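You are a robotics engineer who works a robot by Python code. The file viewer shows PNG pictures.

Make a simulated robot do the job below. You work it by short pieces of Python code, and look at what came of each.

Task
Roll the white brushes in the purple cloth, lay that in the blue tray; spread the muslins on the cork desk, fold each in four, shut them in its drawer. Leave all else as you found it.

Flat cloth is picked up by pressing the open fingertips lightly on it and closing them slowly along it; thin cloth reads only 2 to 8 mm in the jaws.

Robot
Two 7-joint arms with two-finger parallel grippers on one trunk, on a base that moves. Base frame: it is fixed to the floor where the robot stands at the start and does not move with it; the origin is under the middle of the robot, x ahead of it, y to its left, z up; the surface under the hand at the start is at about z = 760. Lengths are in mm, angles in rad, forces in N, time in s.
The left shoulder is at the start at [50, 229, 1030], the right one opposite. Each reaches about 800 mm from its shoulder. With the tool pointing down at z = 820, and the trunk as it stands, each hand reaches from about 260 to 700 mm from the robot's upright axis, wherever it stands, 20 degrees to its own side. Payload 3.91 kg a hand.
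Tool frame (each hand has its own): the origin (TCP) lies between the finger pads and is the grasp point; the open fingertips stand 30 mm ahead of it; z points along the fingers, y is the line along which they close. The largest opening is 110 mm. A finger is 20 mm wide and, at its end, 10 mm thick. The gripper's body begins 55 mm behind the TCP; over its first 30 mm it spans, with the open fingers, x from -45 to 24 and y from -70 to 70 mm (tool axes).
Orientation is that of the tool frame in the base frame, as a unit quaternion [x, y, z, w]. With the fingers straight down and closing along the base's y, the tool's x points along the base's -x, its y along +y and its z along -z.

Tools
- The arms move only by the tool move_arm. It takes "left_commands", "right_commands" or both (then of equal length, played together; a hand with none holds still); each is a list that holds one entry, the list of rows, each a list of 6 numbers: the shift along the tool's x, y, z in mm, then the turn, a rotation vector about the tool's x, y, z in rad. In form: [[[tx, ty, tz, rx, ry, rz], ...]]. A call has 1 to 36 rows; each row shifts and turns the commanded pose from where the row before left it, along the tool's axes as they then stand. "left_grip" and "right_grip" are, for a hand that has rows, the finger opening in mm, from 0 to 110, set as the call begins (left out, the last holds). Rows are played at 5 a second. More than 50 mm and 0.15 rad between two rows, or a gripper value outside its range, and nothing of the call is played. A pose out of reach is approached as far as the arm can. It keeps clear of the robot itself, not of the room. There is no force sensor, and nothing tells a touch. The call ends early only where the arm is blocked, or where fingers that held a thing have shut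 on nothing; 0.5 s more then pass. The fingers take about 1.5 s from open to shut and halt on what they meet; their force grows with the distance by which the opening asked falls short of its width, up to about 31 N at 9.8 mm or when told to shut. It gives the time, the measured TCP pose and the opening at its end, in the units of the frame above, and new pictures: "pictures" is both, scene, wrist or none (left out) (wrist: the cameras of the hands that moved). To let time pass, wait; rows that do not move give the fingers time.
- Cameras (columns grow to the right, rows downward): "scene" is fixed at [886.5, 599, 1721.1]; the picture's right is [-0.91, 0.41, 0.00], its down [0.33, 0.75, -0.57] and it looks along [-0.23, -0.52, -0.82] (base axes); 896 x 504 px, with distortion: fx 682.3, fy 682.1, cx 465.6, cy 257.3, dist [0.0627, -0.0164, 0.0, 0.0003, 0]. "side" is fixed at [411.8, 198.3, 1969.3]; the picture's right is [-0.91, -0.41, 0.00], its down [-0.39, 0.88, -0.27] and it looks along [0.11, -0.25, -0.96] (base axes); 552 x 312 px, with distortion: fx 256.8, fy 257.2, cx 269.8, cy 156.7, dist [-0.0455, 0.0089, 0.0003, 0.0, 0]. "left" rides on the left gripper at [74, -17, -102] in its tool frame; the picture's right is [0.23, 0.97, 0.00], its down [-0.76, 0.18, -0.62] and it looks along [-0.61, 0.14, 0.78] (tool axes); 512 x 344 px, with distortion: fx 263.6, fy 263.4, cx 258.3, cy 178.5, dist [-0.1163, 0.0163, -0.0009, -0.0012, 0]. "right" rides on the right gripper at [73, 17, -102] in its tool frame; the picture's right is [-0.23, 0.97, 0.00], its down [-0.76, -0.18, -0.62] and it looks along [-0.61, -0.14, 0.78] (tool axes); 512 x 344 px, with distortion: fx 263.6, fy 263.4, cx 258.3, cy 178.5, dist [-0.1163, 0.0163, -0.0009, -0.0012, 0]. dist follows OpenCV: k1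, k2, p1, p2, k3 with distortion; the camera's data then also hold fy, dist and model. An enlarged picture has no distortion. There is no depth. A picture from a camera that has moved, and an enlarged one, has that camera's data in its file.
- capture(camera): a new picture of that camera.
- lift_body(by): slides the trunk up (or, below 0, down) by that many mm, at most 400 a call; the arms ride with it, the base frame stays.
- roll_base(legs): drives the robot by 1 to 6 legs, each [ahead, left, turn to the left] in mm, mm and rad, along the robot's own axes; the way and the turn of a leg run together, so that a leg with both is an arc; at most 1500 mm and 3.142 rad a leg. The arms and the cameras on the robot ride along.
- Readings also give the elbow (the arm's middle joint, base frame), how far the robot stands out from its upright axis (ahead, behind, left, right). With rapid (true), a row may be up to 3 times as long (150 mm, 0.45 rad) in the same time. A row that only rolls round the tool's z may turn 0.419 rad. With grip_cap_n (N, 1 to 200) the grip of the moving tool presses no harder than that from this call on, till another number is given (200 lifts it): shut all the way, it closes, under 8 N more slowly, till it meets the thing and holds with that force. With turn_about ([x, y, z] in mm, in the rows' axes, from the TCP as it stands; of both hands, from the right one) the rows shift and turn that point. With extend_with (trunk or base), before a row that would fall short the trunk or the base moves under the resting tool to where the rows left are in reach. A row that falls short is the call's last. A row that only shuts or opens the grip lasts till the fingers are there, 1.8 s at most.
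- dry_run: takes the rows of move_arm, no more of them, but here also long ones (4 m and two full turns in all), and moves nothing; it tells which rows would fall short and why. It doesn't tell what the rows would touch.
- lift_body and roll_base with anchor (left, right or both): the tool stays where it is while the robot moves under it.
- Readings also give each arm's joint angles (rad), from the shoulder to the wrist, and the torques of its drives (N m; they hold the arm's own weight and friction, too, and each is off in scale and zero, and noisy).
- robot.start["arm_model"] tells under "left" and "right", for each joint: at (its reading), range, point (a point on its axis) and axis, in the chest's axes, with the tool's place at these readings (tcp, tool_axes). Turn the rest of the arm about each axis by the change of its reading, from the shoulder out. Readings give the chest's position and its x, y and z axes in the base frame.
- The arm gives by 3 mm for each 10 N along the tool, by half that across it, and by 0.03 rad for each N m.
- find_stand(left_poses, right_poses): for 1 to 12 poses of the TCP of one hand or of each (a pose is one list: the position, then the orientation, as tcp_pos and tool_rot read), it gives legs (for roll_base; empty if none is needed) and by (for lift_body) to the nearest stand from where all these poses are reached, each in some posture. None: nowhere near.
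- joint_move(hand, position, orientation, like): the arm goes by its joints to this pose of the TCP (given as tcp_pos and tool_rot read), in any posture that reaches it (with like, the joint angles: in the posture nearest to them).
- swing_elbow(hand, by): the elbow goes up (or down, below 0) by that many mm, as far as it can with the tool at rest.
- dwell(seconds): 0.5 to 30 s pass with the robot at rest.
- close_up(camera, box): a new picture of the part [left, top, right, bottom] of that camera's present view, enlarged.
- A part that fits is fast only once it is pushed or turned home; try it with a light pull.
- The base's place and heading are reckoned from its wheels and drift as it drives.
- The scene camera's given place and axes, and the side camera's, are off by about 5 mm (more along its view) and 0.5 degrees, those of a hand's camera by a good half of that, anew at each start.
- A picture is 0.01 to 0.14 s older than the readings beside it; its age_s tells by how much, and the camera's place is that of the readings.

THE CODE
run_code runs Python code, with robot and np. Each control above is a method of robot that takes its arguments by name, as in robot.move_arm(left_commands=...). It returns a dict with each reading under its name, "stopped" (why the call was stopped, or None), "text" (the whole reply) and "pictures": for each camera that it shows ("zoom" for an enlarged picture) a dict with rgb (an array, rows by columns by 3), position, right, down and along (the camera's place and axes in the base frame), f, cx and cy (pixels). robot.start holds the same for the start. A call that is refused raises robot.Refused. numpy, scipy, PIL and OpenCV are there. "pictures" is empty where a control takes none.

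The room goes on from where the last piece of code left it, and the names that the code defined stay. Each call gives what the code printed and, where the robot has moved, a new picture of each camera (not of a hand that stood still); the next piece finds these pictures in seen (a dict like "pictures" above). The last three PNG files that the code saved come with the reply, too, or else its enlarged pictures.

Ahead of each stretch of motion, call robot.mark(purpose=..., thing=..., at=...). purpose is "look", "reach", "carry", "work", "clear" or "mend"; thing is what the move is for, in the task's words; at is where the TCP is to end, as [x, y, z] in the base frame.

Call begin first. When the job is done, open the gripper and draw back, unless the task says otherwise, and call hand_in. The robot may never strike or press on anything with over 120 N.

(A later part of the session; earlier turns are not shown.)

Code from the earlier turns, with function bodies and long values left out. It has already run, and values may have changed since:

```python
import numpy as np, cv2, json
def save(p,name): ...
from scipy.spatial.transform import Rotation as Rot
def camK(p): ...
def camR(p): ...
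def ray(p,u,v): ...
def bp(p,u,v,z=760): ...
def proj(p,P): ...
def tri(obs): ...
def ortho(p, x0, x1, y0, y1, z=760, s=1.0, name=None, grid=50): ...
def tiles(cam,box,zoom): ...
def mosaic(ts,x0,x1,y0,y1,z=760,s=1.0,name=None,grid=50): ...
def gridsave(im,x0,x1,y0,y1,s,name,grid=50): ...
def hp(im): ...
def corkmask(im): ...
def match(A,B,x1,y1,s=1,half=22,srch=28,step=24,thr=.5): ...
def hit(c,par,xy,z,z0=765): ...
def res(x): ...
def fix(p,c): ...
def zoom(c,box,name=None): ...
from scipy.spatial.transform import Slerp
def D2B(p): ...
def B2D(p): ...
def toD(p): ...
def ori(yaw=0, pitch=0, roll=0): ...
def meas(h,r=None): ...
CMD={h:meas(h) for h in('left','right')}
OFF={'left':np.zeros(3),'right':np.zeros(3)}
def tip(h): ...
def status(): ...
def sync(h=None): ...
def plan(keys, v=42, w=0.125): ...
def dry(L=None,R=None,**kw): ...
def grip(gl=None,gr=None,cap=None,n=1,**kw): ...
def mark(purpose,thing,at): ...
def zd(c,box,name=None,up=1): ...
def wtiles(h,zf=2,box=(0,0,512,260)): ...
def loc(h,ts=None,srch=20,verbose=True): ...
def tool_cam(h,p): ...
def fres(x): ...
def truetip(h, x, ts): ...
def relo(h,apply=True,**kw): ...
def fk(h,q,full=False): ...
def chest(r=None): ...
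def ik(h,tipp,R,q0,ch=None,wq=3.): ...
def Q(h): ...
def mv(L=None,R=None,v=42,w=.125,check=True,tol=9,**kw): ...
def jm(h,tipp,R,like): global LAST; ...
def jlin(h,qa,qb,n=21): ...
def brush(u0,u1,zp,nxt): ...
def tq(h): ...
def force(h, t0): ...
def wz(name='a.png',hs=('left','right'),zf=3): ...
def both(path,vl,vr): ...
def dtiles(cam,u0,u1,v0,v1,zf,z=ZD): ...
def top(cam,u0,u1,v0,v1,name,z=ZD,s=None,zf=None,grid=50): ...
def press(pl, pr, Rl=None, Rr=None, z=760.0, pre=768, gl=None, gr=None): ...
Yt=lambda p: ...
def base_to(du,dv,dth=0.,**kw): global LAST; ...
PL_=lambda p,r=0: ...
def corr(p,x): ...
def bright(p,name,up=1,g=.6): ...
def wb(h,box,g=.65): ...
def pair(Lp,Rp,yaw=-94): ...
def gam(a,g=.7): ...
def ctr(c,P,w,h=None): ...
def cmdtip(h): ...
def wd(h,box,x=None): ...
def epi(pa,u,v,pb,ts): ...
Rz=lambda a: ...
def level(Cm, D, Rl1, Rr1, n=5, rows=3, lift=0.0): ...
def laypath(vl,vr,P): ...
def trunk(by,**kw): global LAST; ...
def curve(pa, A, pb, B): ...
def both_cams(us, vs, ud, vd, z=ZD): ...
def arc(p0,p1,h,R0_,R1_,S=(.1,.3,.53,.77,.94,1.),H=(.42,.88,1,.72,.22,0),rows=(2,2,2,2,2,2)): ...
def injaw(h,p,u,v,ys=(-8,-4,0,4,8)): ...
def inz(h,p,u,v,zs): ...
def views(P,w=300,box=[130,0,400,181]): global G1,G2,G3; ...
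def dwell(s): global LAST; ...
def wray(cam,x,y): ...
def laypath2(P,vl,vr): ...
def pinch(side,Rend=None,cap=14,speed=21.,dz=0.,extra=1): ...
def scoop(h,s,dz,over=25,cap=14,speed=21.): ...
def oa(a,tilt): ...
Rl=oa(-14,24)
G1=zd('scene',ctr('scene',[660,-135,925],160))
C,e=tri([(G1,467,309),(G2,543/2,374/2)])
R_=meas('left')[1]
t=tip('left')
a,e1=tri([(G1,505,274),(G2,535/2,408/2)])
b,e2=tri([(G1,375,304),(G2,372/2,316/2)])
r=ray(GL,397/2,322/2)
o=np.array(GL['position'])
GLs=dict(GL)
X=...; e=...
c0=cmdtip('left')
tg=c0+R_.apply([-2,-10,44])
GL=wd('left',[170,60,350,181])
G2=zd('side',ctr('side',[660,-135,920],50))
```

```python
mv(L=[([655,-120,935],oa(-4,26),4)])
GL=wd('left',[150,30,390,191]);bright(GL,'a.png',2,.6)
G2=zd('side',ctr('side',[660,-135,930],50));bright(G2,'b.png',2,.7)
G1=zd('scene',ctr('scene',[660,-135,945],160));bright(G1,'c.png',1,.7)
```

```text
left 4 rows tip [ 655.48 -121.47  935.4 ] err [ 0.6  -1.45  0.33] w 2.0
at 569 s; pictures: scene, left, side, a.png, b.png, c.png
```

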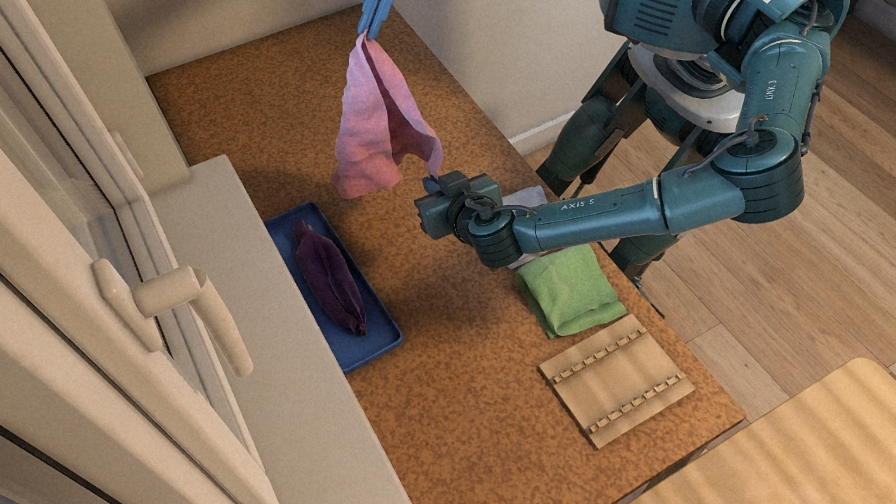

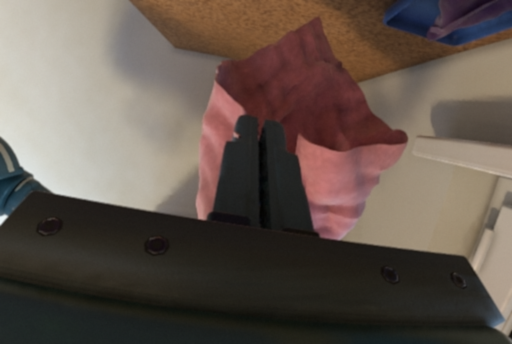

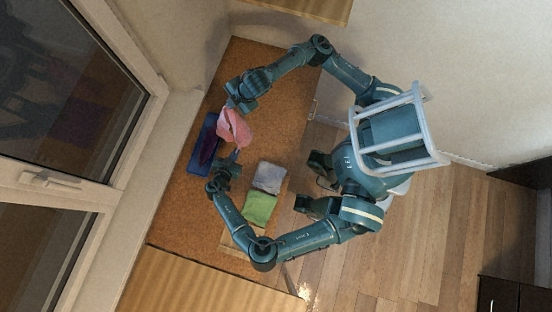

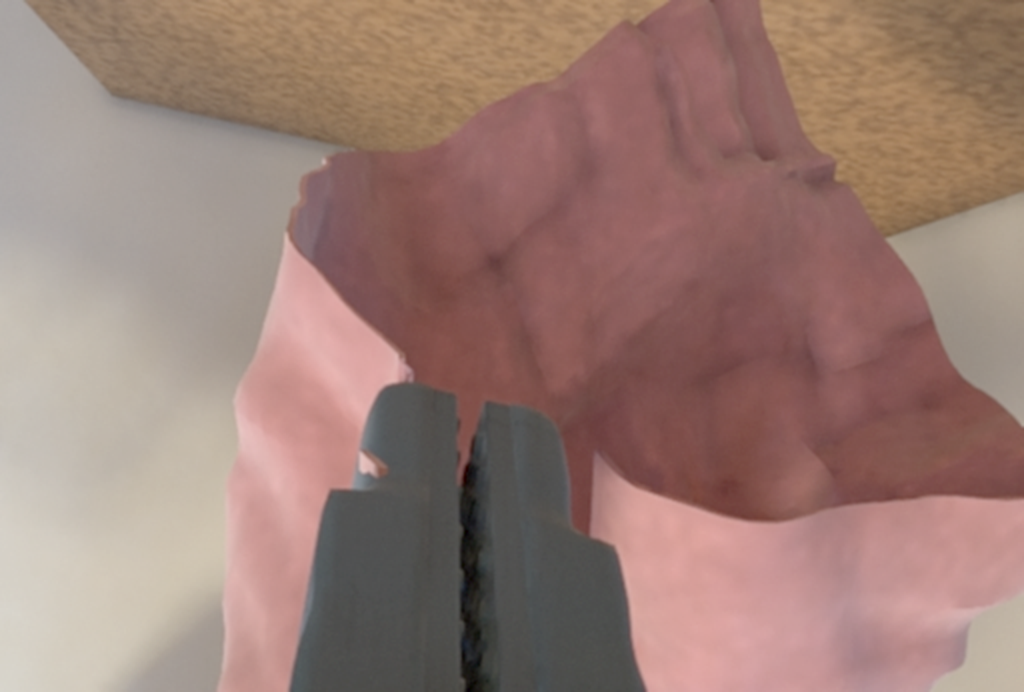

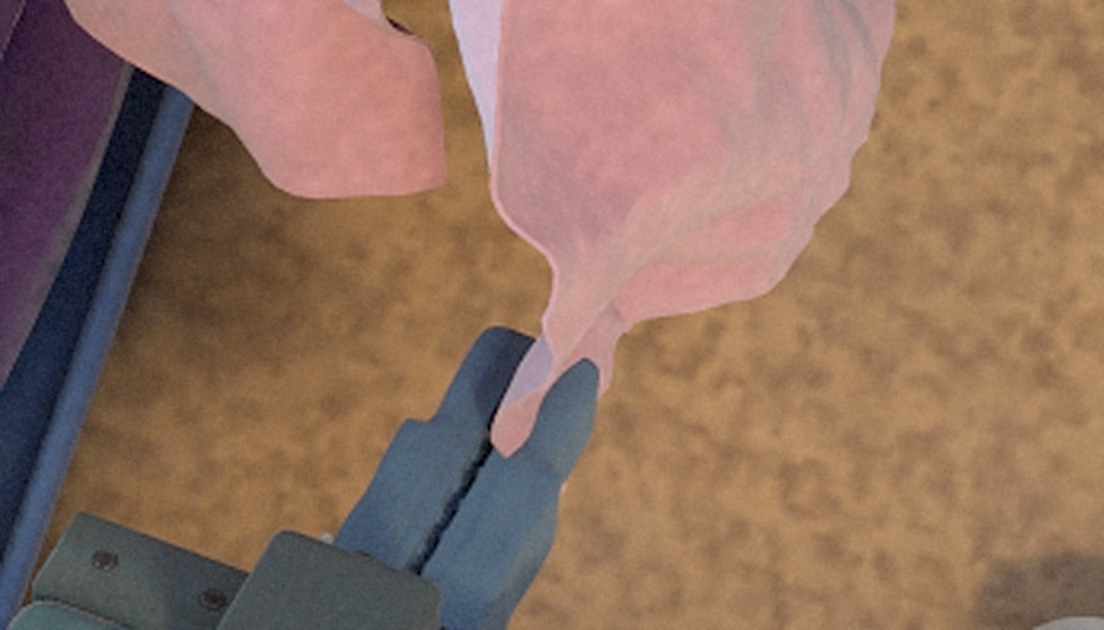

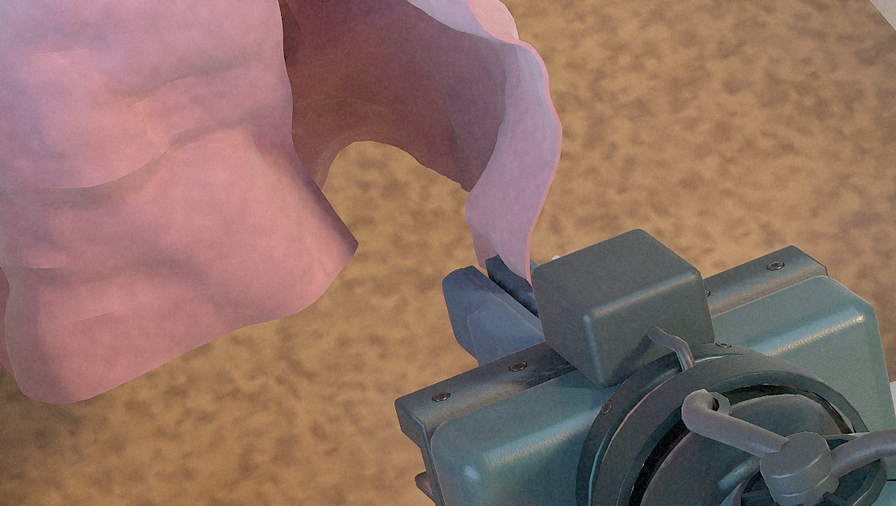

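```python
KL,KR=level([668,-215,1060],240,ori(-90,45,-14),ori(-445,58,22),n=6,rows=4,lift=18)
OL=[oa(26,26),oa(54,29),Rz(-25)*ori(-15,57,0),Rz(-20)*ori(-38,52,0),Rz(-15)*ori(-60,48,0),ori(-90,45,-14)]
OR=[ori(-322,40,0),ori(-346,50,4),ori(-371,58,9),ori(-396,60,14),ori(-421,60,18),ori(-445,58,22)]
KL=[(k[0],o,4) for k,o in zip(KL,OL)];KR=[(k[0],o,4) for k,o in zip(KR,OR)]
def simpath(h,K,sub=4):
    q=Q(h);p0,R0_=cmdtip(h),CMD[h][1]
    for k in K:
        sl=Slerp([0,1],Rot.concatenate([R0_,k[1]]))
        for i in range(1,sub+1):q,e,el=ik(h,p0+(np.array(k[0])-p0)*i/sub,sl(i/sub),q)
        p0,R0_=np.array(k[0],float),k[1];print(h,p0.round(),q.round(2),round(e,1),el.round())
simpath('left',KL);simpath('right',KR);dry(KL,KR)
```

```text
left [ 656. -108.  960.] [ 2.01  0.9  -2.3   1.91  0.04  0.19  1.58] 0.0 [ 379.  265. 1182.]
left [ 658. -100.  984.] [ 2.24  0.78 -2.42  2.19  0.3  -0.47  1.75] 0.0 [ 376.  240. 1239.]
left [ 660.  -94. 1007.] [ 2.46  0.57 -2.53  2.21  0.53 -0.57  1.66] 0.0 [ 368.  189. 1305.]
left [ 663.  -91. 1027.] [ 2.57  0.47 -2.55  2.16  0.89 -0.53  1.11] 0.0 [ 352.  163. 1335.]
left [ 665.  -91. 1044.] [ 2.64  0.38 -2.55  2.09  1.24 -0.52  0.55] 0.0 [ 339.  138. 1356.]
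left [ 668.  -95. 1060.] [ 2.68  0.35 -2.54  2.04  1.43 -0.52  0.23] 0.0 [ 332.  127. 1365.]
right [ 687. -234. 1158.] [ 1.94  0.31 -1.36  1.52  1.25 -1.65  0.49] 0.0 [ 453. -504. 1219.]
right [ 684. -260. 1150.] [ 1.84  0.47 -1.31  1.78  1.06 -1.59  1.02] 0.0 [ 447. -549. 1189.]
right [ 680. -283. 1136.] [ 1.7   0.59 -1.24  1.97  0.86 -1.54  1.55] 0.0 [ 438. -583. 1148.]
right [ 676. -304. 1116.] [ 1.53  0.67 -1.14  2.07  0.76 -1.51  2.01] 0.0 [ 426. -606. 1107.]
right [ 672. -321. 1090.] [ 1.35  0.74 -1.02  2.14  0.69 -1.46  2.44] 0.0 [ 409. -622. 1066.]
right [ 668. -335. 1060.] [ 1.17  0.78 -0.9   2.18  0.67 -1.4   2.83] 0.0 [ 389. -634. 1029.]
28 rows: every row is in reach
at 570 s; pictures: scene, side
```

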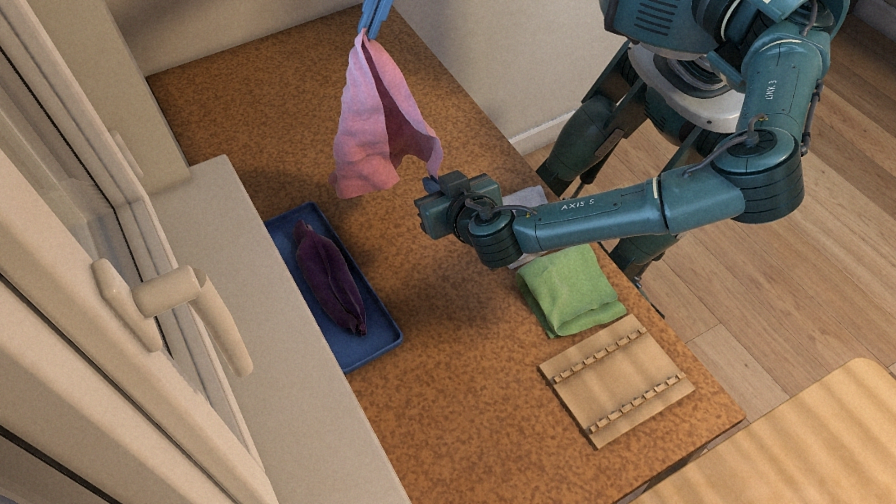

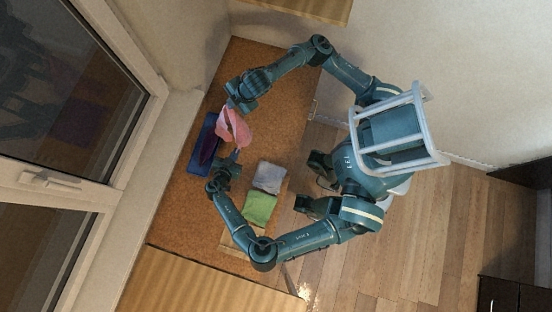

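```python
KL,KR=level([668,-192,1060],240,ori(-90,45,-14),ori(-445,58,22),n=6,rows=4,lift=18)
OR=[ori(-320,44,0),ori(-345,55,3),ori(-370,60,8),ori(-395,60,13),ori(-420,58,18),ori(-443,55,22)]
KL=[(k[0],o,4) for k,o in zip(KL,OL)];KR=[(k[0],o,4) for k,o in zip(KR,OR)]
mark('carry','pink muslin',[668,-72,1060])
mv(KL,KR)
dwell(1.5)
status()
G1=zd('scene',ctr('scene',[668,-192,950],400));bright(G1,'a.png',1,.7)
G2=zd('side',ctr('side',[668,-192,980],130));bright(G2,'b.png',2,.7)
```

```text
left 29 rows tip [ 669.09  -73.6  1060.72] err [ 1.21 -1.44  0.79] w 2.0
right 29 rows tip [ 667.92 -313.3  1059.95] err [-0.07 -1.35 -0.05] w 2.0
left tip [ 669.2   -73.49 1060.43] meas-cmd [ 1.33 -1.25  0.49] rot err mrad [-6.18  4.63 -5.32] w 2.0 elb [ 365.  214. 1283.]
   q [2.4, 0.68, -2.18, 2.05, 1.32, -0.88, 0.04] tq [10.66, -1.94, 5.51, -3.48, -0.55, 0.05, -0.03]
right tip [ 668.01 -313.36 1059.91] meas-cmd [ 0.03 -1.36 -0.05] rot err mrad [ 1.25  1.75 -0.71] w 2.0 elb [ 406. -616. 1030.]
   q [1.21, 0.71, -0.91, 2.14, 0.71, -1.46, 2.79] tq [14.12, 2.59, 8.85, 1.52, -0.76, 0.6, -0.24]
t 577.7 stopped None chest [ 129.02 -192.64 1106.7 ]
at 579 s; pictures: scene, right, left, side, a.png, b.png
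```

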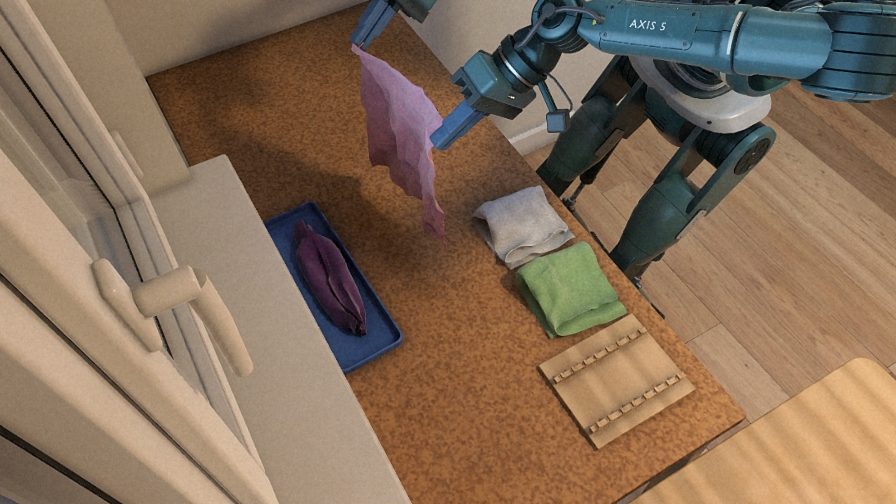

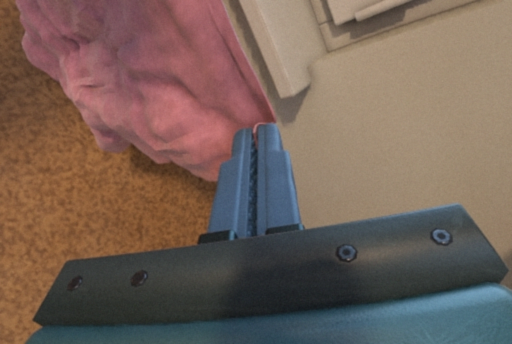

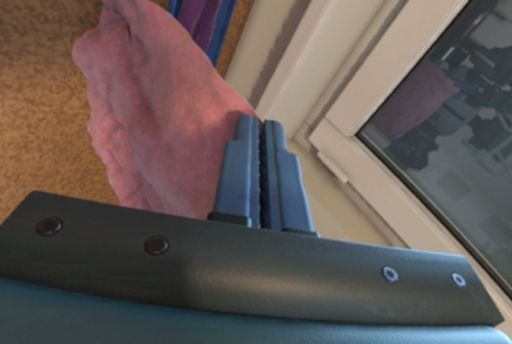

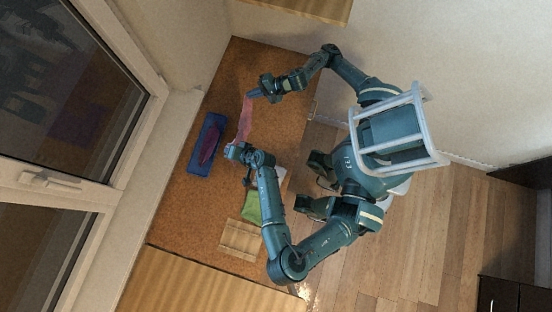

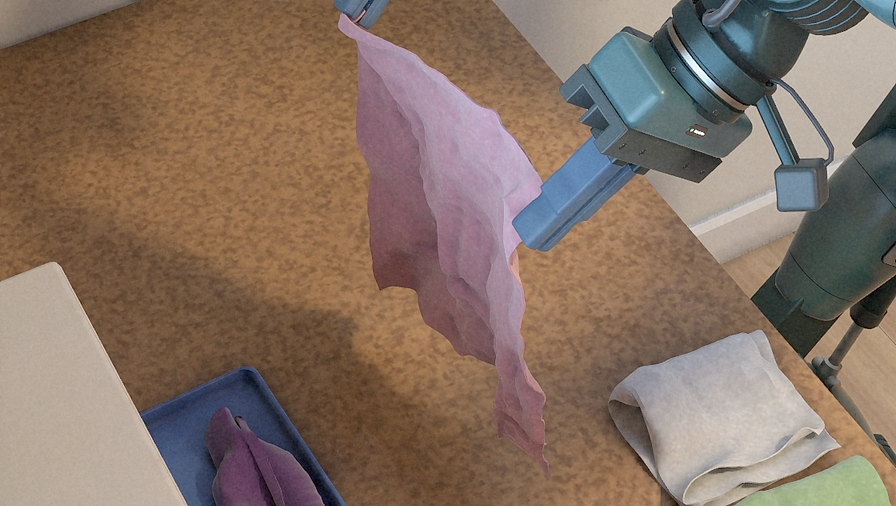

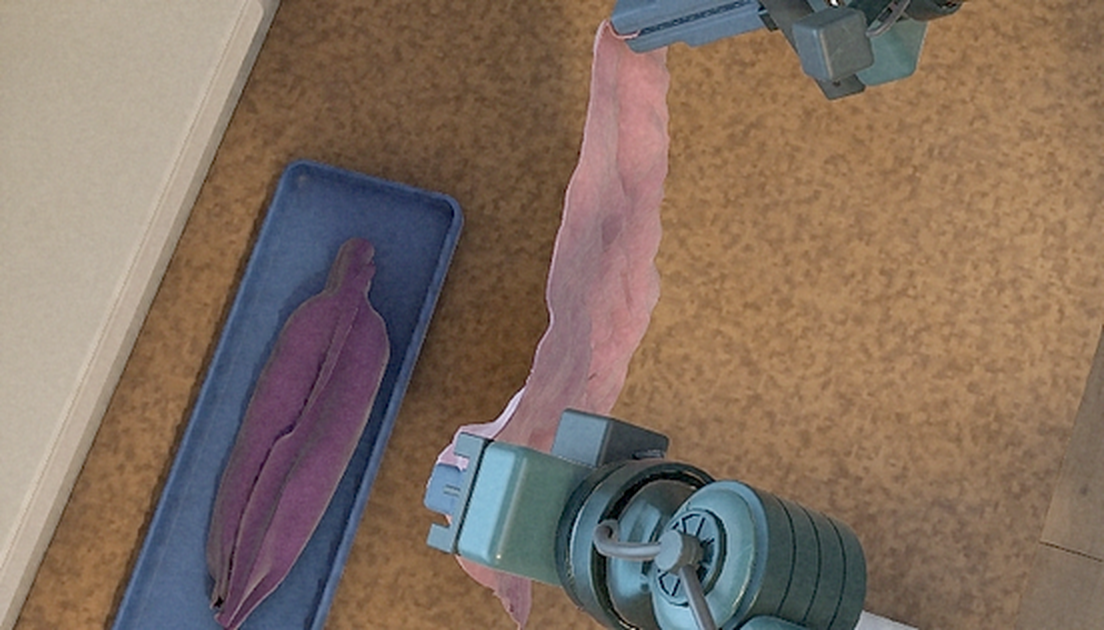

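```python
P=[(700,1058,70,46,20,4),(742,1046,0,46,22,5),(722,1008,0,44,23,3),(668,958,0,40,24,3),(604,898,0,34,25,3),(542,838,0,27,25,3),(492,793,0,20,24,3),(459,773,0,15,22,3)]
vl,vr=-202,-449
KL=[([p[0],vl+p[2],p[1]],ori(-90,p[3],r),p[5]) for p,r in zip(P,(-13,-12,-10,-8,-5,-2,0,2))]
KR=[([p[0],vr+p[2],p[1]+(1.5 if p[1]<780 else 0)],ori(-439,p[3]+(6 if p[3]>30 else 0),p[4]),p[5]) for p in P]
simpath('right',KR,2);dry(KL,KR)
```

```text
right [ 700. -379. 1058.] [ 1.21  0.85 -0.86  2.    0.89 -1.33  2.5 ] 0.0 [ 378. -648. 1042.]
right [ 742. -449. 1046.] [ 1.15  0.94 -0.81  1.8   1.02 -1.13  2.28] 0.0 [ 354. -667. 1040.]
right [ 722. -449. 1008.] [ 1.05  1.01 -0.81  1.88  1.02 -1.07  2.31] 0.0 [ 332. -679. 1030.]
right [ 668. -449.  958.] [ 0.9   1.16 -0.82  2.05  1.04 -0.97  2.39] 0.0 [ 286. -703. 1032.]
right [ 604. -449.  898.] [ 0.73  1.33 -0.87  2.19  1.05 -0.82  2.44] 0.0 [ 238. -721. 1050.]
right [ 542. -449.  838.] [ 0.65  1.41 -0.94  2.22  1.24 -0.79  2.28] 0.0 [ 218. -727. 1062.]
right [ 492. -449.  793.] [ 0.56  1.46 -1.02  2.25  1.23 -0.75  2.23] 0.0 [ 207. -729. 1068.]
right [ 459. -449.  774.] [ 0.53  1.47 -1.05  2.28  1.22 -0.79  2.23] 0.0 [ 203. -730. 1070.]
27 rows: every row is in reach
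at 579 s; pictures: scene, side
```

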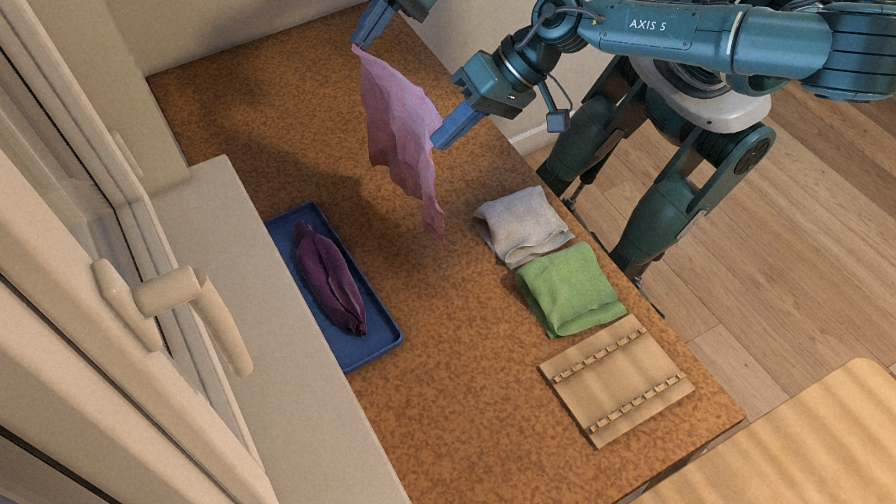

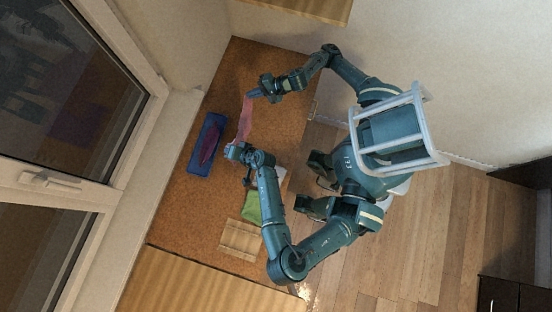

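```python
mark('work','pink muslin spread',[459,-202,773])
mv(KL,KR)
status()
top('scene',400,800,-540,-20,'a.png')
top('side',400,800,-540,-20,'b.png')
```

```text
left 27 rows tip [ 459.2  -203.18  774.18] err [ 0.32 -1.13  1.22] w 2.0
right 27 rows tip [ 458.07 -447.7   774.05] err [-0.84  1.21 -0.47] w 2.0
left tip [ 459.2  -203.18  774.18] meas-cmd [ 0.32 -1.13  1.22] rot err mrad [-0.42  4.37 -4.72] w 2.0 elb [ 483.   -3. 1180.]
   q [1.84, -0.05, -2.21, 2.05, 1.29, -1.03, 0.6] tq [10.91, 1.82, 4.7, -0.16, -0.12, -0.15, 0.01]
right tip [ 458.07 -447.7   774.05] meas-cmd [-0.84  1.21 -0.47] rot err mrad [ 4.27  4.26 -2.35] w 2.0 elb [ 203. -730. 1069.]
   q [0.5, 1.46, -1.02, 2.28, 1.22, -0.79, 2.23] tq [7.14, 7.21, 7.64, 3.74, 0.17, 0.69, -0.33]
t 584.7 stopped None chest [ 128.91 -192.73 1107.5 ]
at 585 s; pictures: scene, right, left, side, a.png, b.png
```

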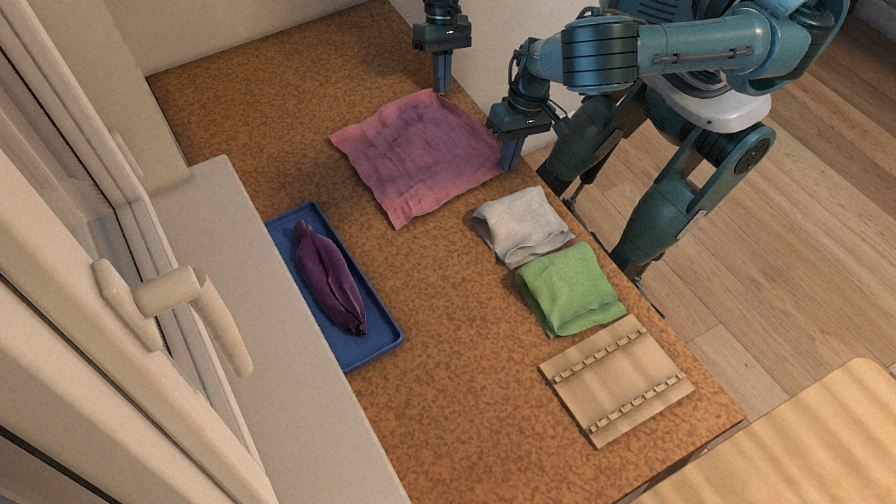

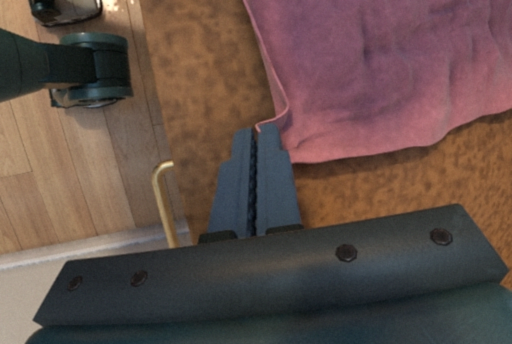

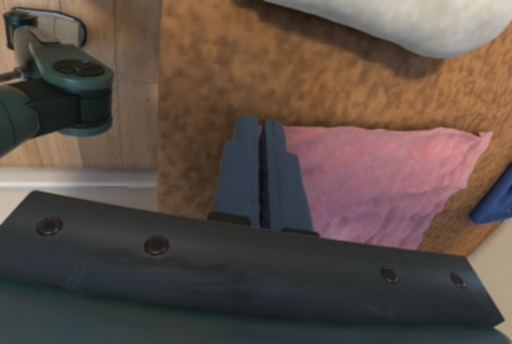

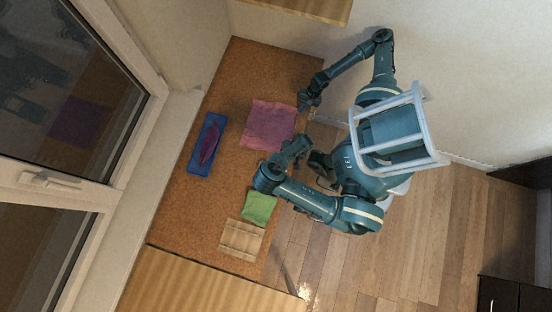

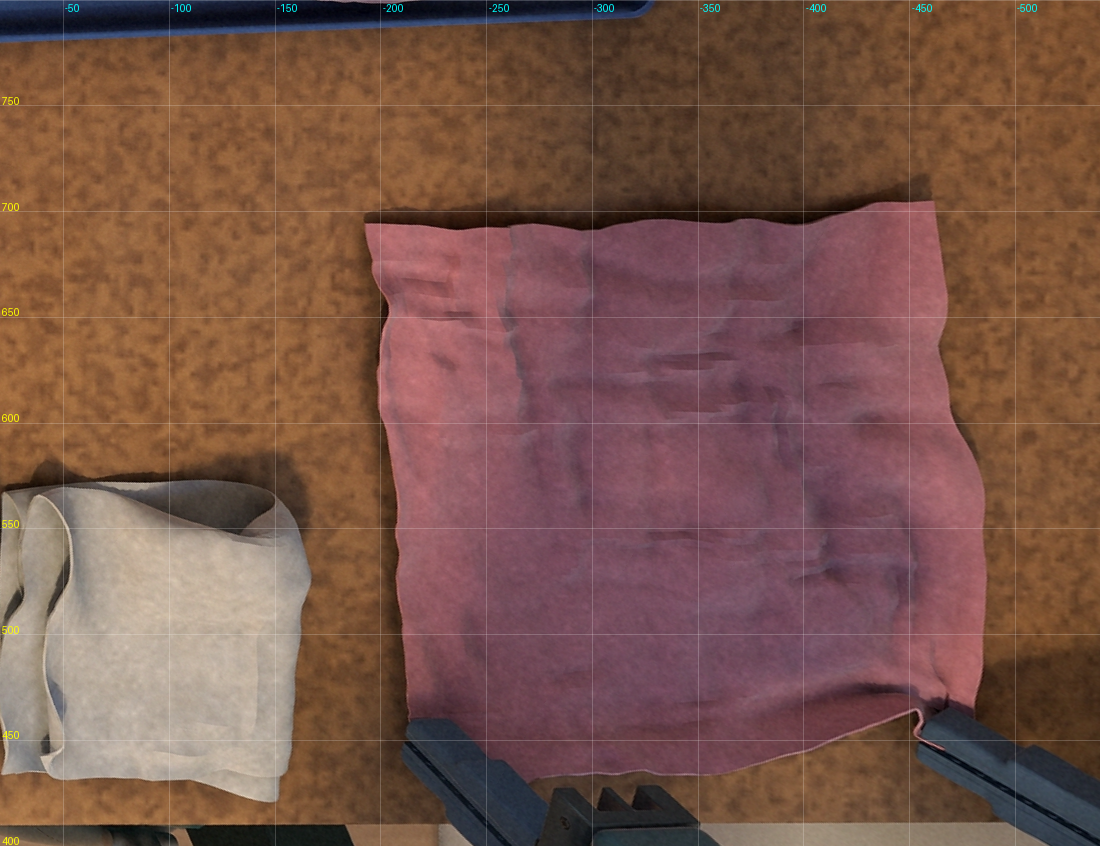

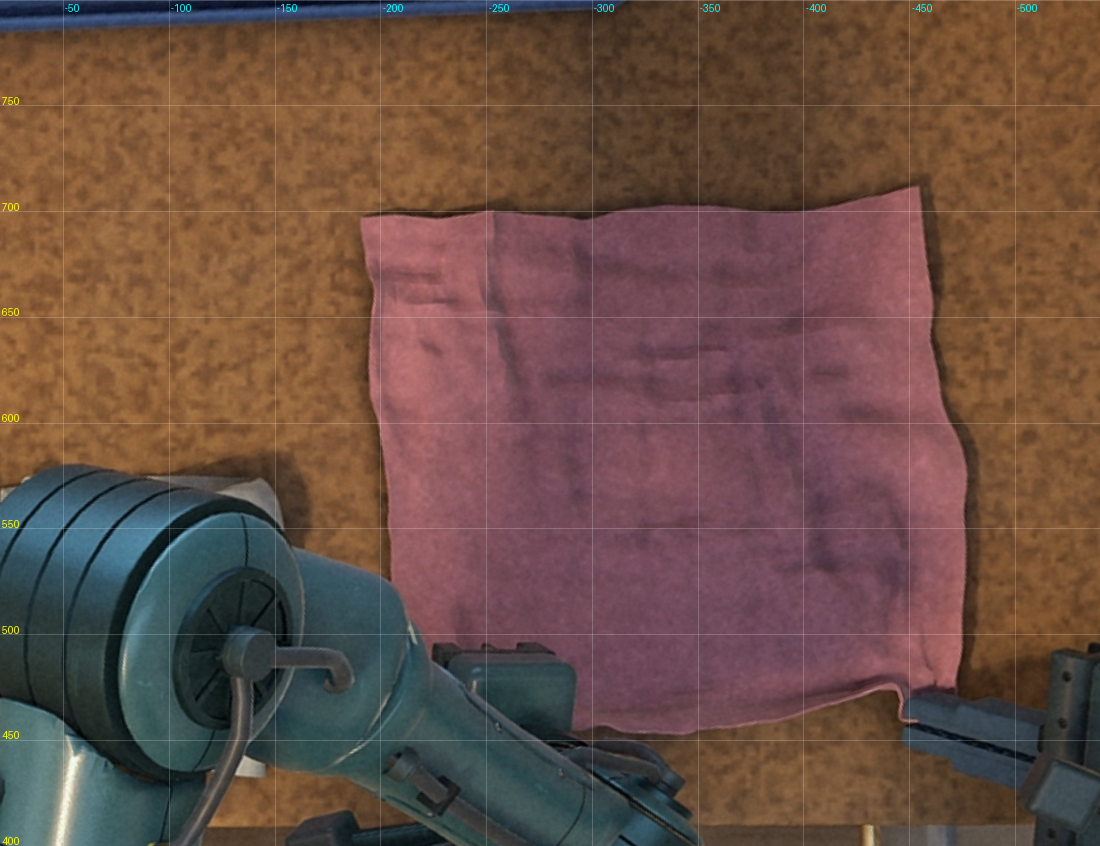

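```python
xr,tr=relo('right');xl,tl=relo('left')
H1=wd('right',[110,130,260,231],xr);bright(H1,'a.png',2,.8)
H2=zd('side',ctr('side',[400,-470,700],70));bright(H2,'b.png',2,.8)
GR=wd('right',[200,70,350,171],xr);bright(GR,'c.png',2,.7)
```

```text
right n 21 cam shift [0.14 4.65 1.23] rot mrad [2.71 3.59 0.49] med 0.08 tip shift [-0.39  5.07  1.06]
right true tip [ 461.23 -449.38  771.62] off [-0.25  2.72  1.67] was [-3.4  4.4  4.1] rot [2.16 3.63 0.52]
left n 24 cam shift [10.62 -9.26  7.07] rot mrad [47.29  8.77  5.66] med 0.4 tip shift [ 9.87 -2.91  3.53]
left true tip [ 459.41 -207.05  781.69] off [6.57 1.94 7.48] was [ 6.36  5.81 -0.02] rot [48.15  7.48  3.42]
at 585 s; pictures: a.png, b.png, c.png
```

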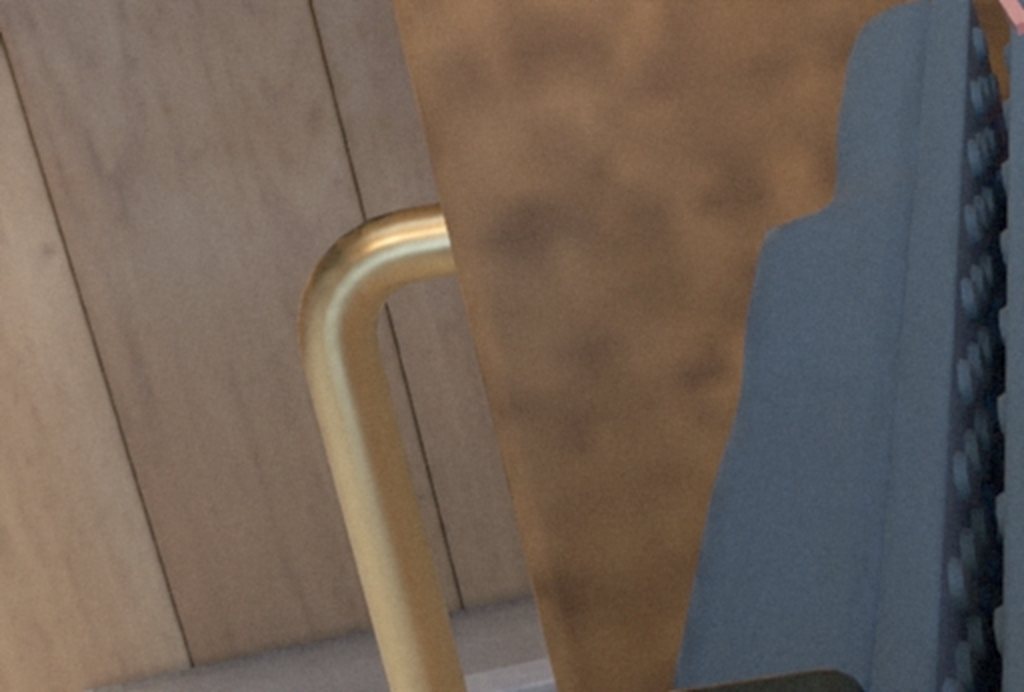

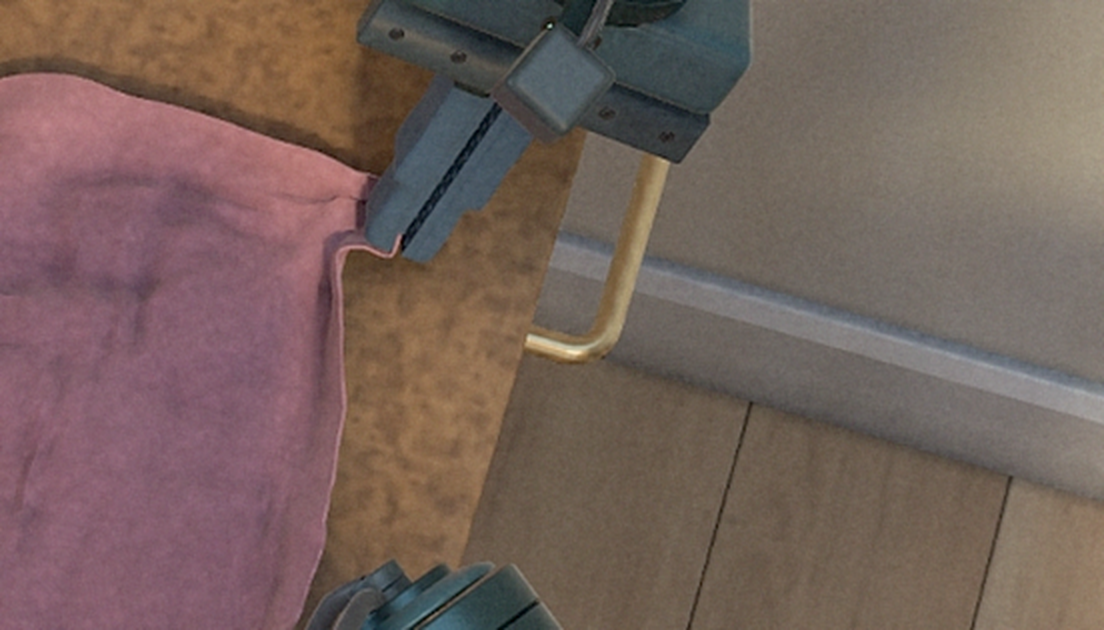

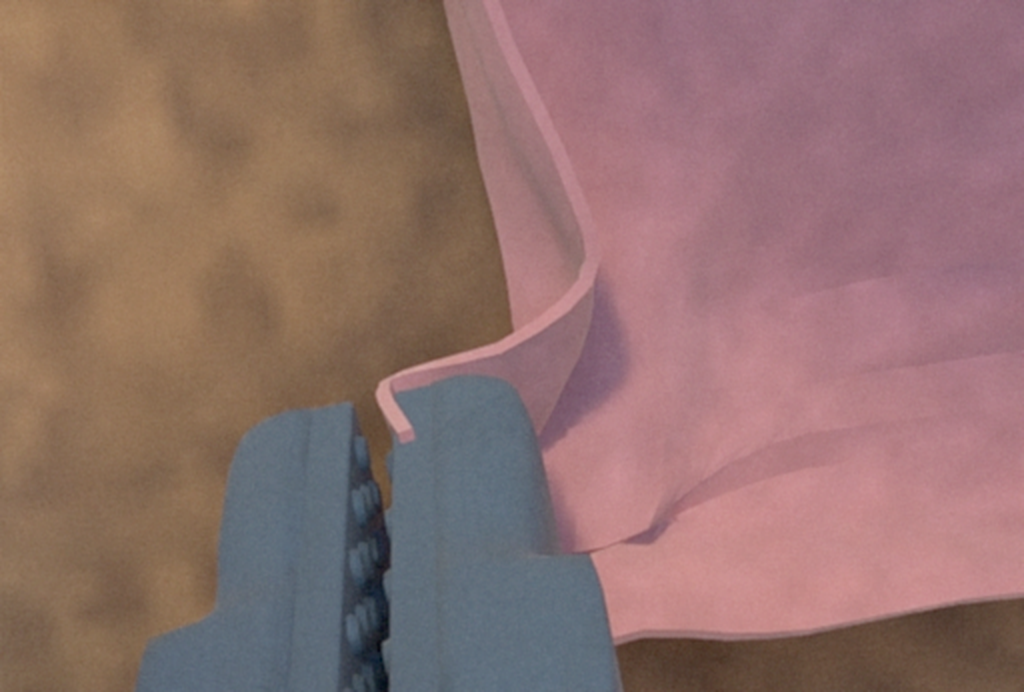

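```python
OFF['left']=np.array([6.4,5.8,0.])
print('handle bend',tri([(H1,355/2,275/2),(H2,595/2,345/2)]))
curve(H1,[(345/2,380/2),(390/2,550/2),(425/2,685/2)],H2,[(608/2,325/2),(657/2,160/2)])
mark('clear','pink muslin',[430,-200,808])
mv(L=[([455,-201,773],ori(-90,12,2),2)],R=[([450,-459,771.5],ori(-439,12,22),2)])
mv(L=[([444,-200,772],ori(-90,3,1),3),([427,-199,771],ori(-90,0,0),2),([430,-200,808],ori(-90,0,0),2)],
   R=[([441,-463,771],ori(-439,4,16),3),([426,-466,770.5],ori(-439,0,12),2),([430,-464,808],ori(-432,0,8),2)],gl=26,gr=26)
top('scene',400,800,-540,-120,'a.png')
top('side',400,800,-540,-120,'b.png')
status()
```

```text
handle bend (array([ 385.94, -473.32,  684.09]), [array([-4.6,  3.7]), array([-2.1,  0.6])])
(172.5, 190.0) [ 382.3 -486.9  682.4] 1.0
(195.0, 275.0) [ 382.  -512.8  680.1] 0.3
(212.5, 342.5) [ 382.  -534.   680.3] 0.4
left 2 rows tip [ 455.44 -201.74  774.66] err [ 0.48 -0.65  1.67] w 2.0
right 2 rows tip [ 449.07 -457.39  771.24] err [-0.91  1.42 -0.34] w 2.0
left 7 rows tip [ 429.91 -200.15  809.3 ] err [-0.08 -0.07  1.3 ] w 26.1
right 7 rows tip [ 429.81 -463.32  807.86] err [-0.21  0.69 -0.14] w 25.7
left tip [ 429.91 -200.15  809.3 ] meas-cmd [-0.08 -0.07  1.3 ] rot err mrad [-2.82  0.16 -3.08] w 26.1 elb [ 482.   42. 1191.]
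   q [1.87, 0.09, -2.1, 2.06, 1.63, -1.0, 0.31] tq [10.57, 0.68, 5.2, -0.66, 0.04, -0.04, -0.01]
right tip [ 429.81 -463.32  807.86] meas-cmd [-0.21  0.69 -0.14] rot err mrad [-0.22  0.36 -7.77] w 25.7 elb [ 233. -722. 1049.]
   q [0.68, 1.35, -0.95, 2.33, 1.35, -1.4, 2.17] tq [7.14, 6.2, 6.99, 3.04, 0.15, 0.47, -0.26]
t 588.0 stopped None chest [ 129.1  -192.85 1107.5 ]
at 588 s; pictures: scene, right, left, side, a.png, b.png
```

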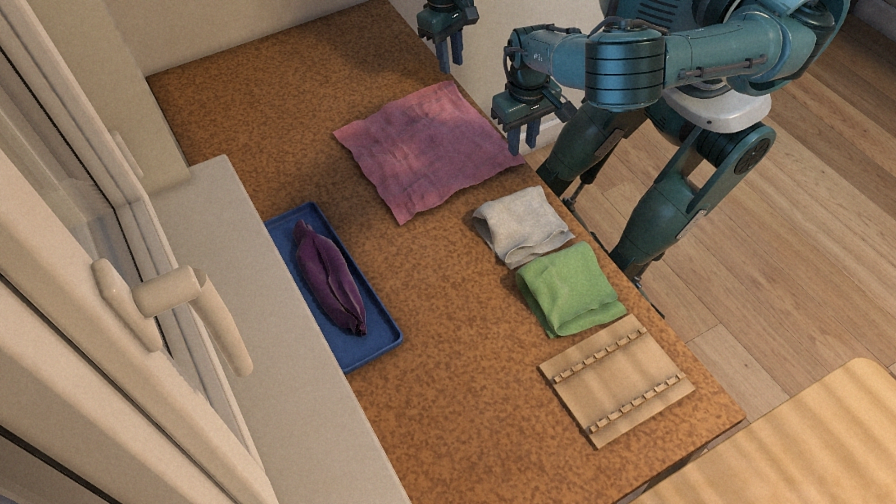

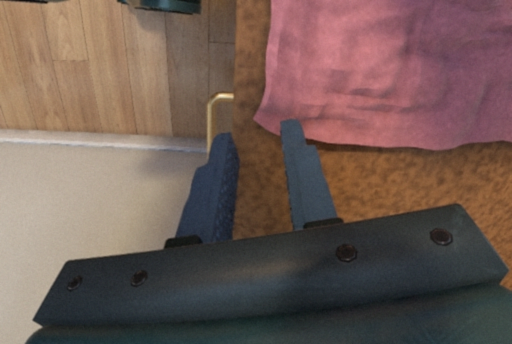

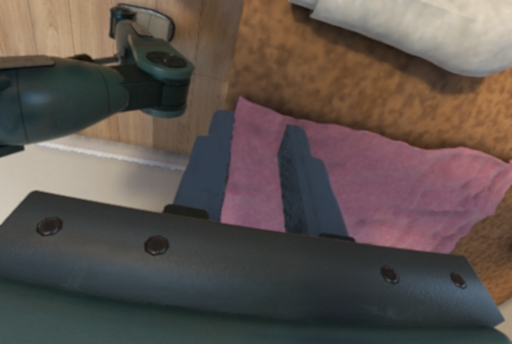

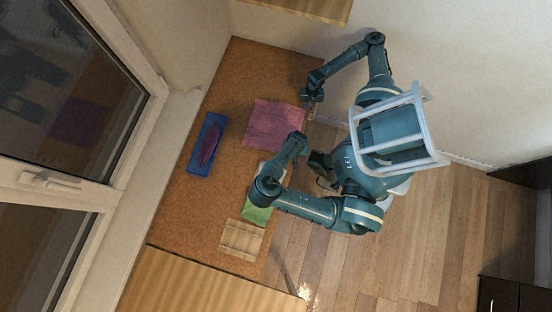

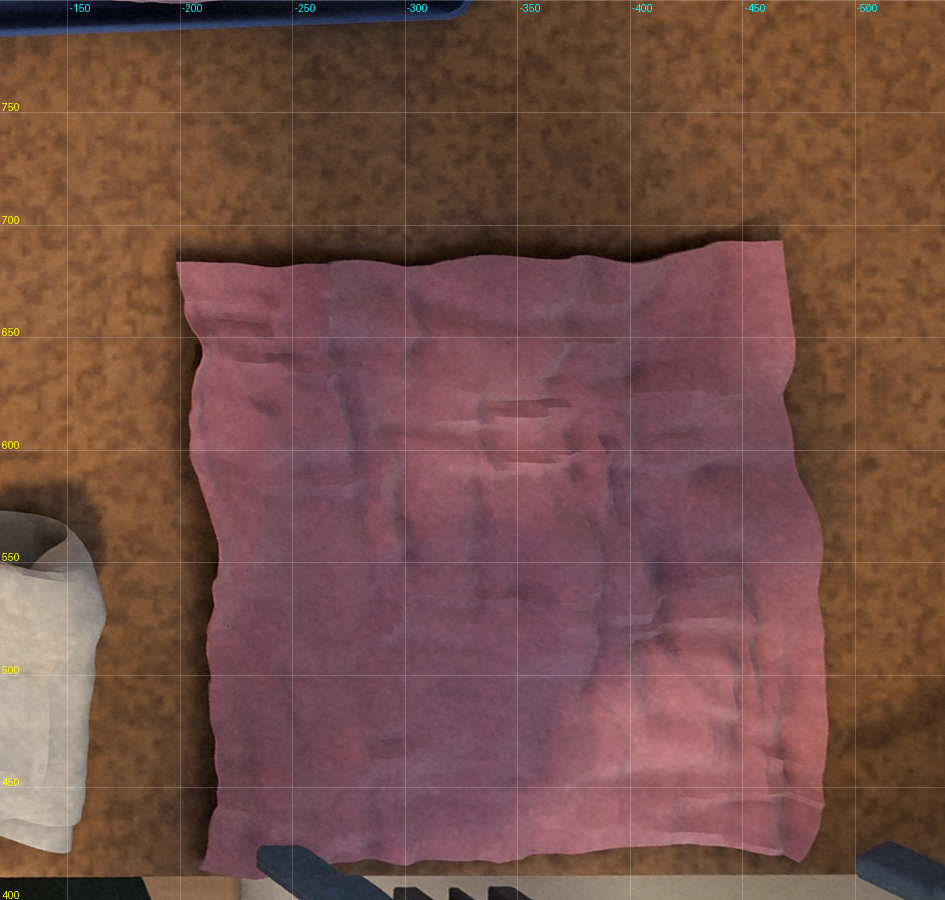

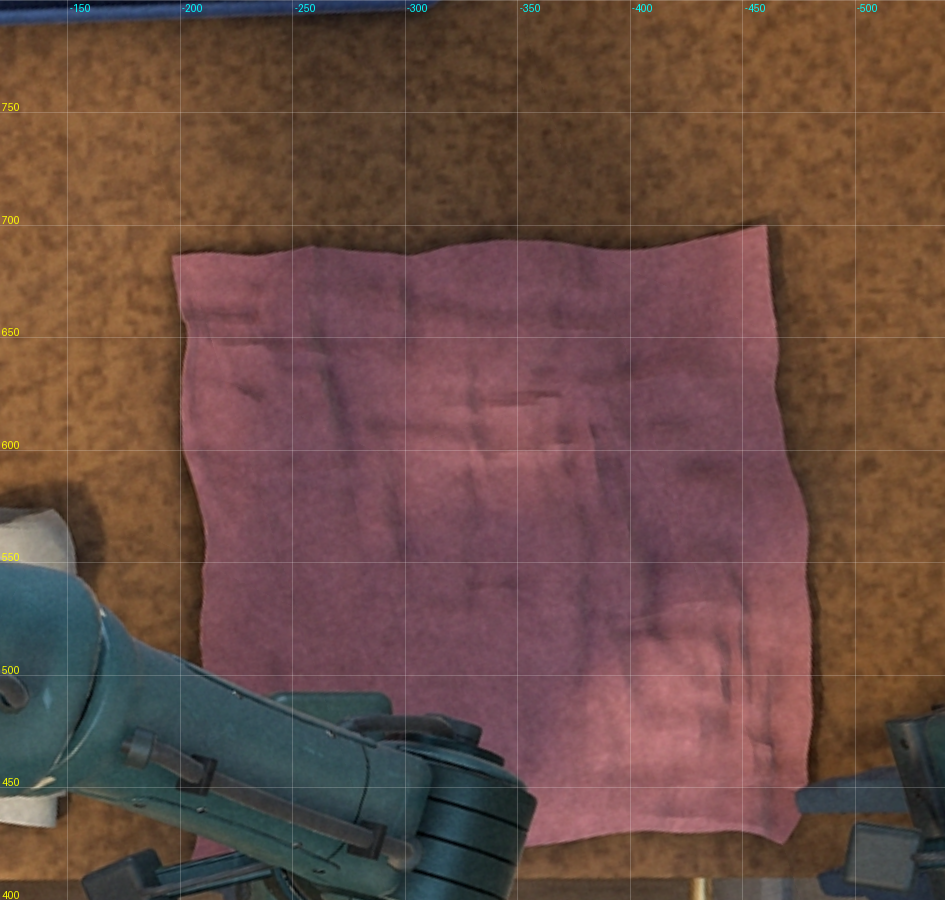

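```python
print(both_cams(684,-199,687,-197),both_cams(693,-468,700,-461))
Rl=ori(-90,0,0);Rr=ori(-270,0,0)
L=[([515,-204,825],Rl),([610,-207,825],Rl),([681,-209,800],Rl)]
R=[([520,-456,830],ori(-378,0,4)),([615,-450,828],ori(-324,0,0)),([691,-446,803],Rr)]
simpath('right',R,3);simpath('left',L,3)
mark('reach','pink muslin far corners',[681,-209,800])
mv(L,R,gl=30,gr=30,w=.14)
xl,tl=relo('left');xr,tr=relo('right')
GL=wd('left',[130,40,400,221],xl);bright(GL,'a.png',2,.8)
GR=wd('right',[130,40,400,221],xr);bright(GR,'b.png',2,.8)
G1=zd('scene',ctr('scene',[690,-330,770],220));bright(G1,'c.png',1,.8)
status()
```

```text
[ 685.6 -195.2  769.5] [ 696.7 -453.8  778.2]
right [ 520. -456.  830.] [ 0.93  1.06 -1.    2.04  1.34 -1.64  1.18] 0.0 [ 310. -687. 1016.]
right [ 615. -450.  828.] [ 1.12  0.81 -1.13  1.64  1.27 -1.69  0.1 ] 0.0 [ 380. -638. 1016.]
right [ 691. -446.  803.] [ 1.22  0.6  -1.24  1.21  1.26 -1.59 -1.03] 0.0 [ 424. -587. 1023.]
left [ 515. -204.  825.] [ 1.85  0.14 -2.06  1.79  1.76 -1.08 -0.02] 0.0 [ 484.   56. 1182.]
left [ 610. -207.  825.] [ 1.76  0.1  -2.03  1.4   1.85 -1.17 -0.35] 0.0 [ 490.   43. 1156.]
left [ 681. -209.  800.] [ 1.62 -0.02 -2.02  0.97  1.88 -1.23 -0.63] 0.0 [ 492.    5. 1114.]
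left 21 rows tip [ 680.98 -210.44  800.8 ] err [ 0.07 -1.36  0.8 ] w 30.0
right 21 rows tip [ 690.37 -446.46  802.57] err [-0.46 -0.47 -0.43] w 30.0
left n 78 cam shift [ 4.9  -0.42 -0.1 ] rot mrad [ 7.3  -1.76 12.33] med 0.08 tip shift [ 6.03  0.77 -0.6 ]
left true tip [ 678.26 -210.35  804.47] off [3.68 5.89 3.67] was [6.4 5.8 0. ] rot [ 7.59 -3.17 10.02]
right n 84 cam shift [-0.96  1.94  0.7 ] rot mrad [ 9.78 -6.97  5.64] med 0.13 tip shift [-0.45  3.33  1.54]
right true tip [ 690.03 -443.86  803.84] off [-0.59  5.32  2.94] was [-0.25  2.72  1.67] rot [10.28 -7.12  5.78]
left tip [ 678.26 -210.35  804.47] meas-cmd [ 0.07 -1.36  0.8 ] rot err mrad [-2.66  2.98 -5.9 ] w 30.0 elb [ 492.    4. 1112.]
   q [1.61, -0.02, -2.01, 0.96, 1.87, -1.24, -0.64] tq [15.77, -0.18, 4.71, -1.87, -0.05, -0.01, -0.03]
right tip [ 690.03 -443.86  803.84] meas-cmd [-0.46 -0.47 -0.43] rot err mrad [ 0.32  5.65 -3.08] w 30.0 elb [ 424. -587. 1022.]
   q [1.22, 0.6, -1.23, 1.21, 1.26, -1.59, -1.03] tq [17.8, 2.97, 8.39, 3.8, -0.03, 0.19, -0.2]
t 592.6 stopped None chest [ 128.79 -192.92 1107.7 ]
at 593 s; pictures: scene, right, left, side, a.png, b.png, c.png
```

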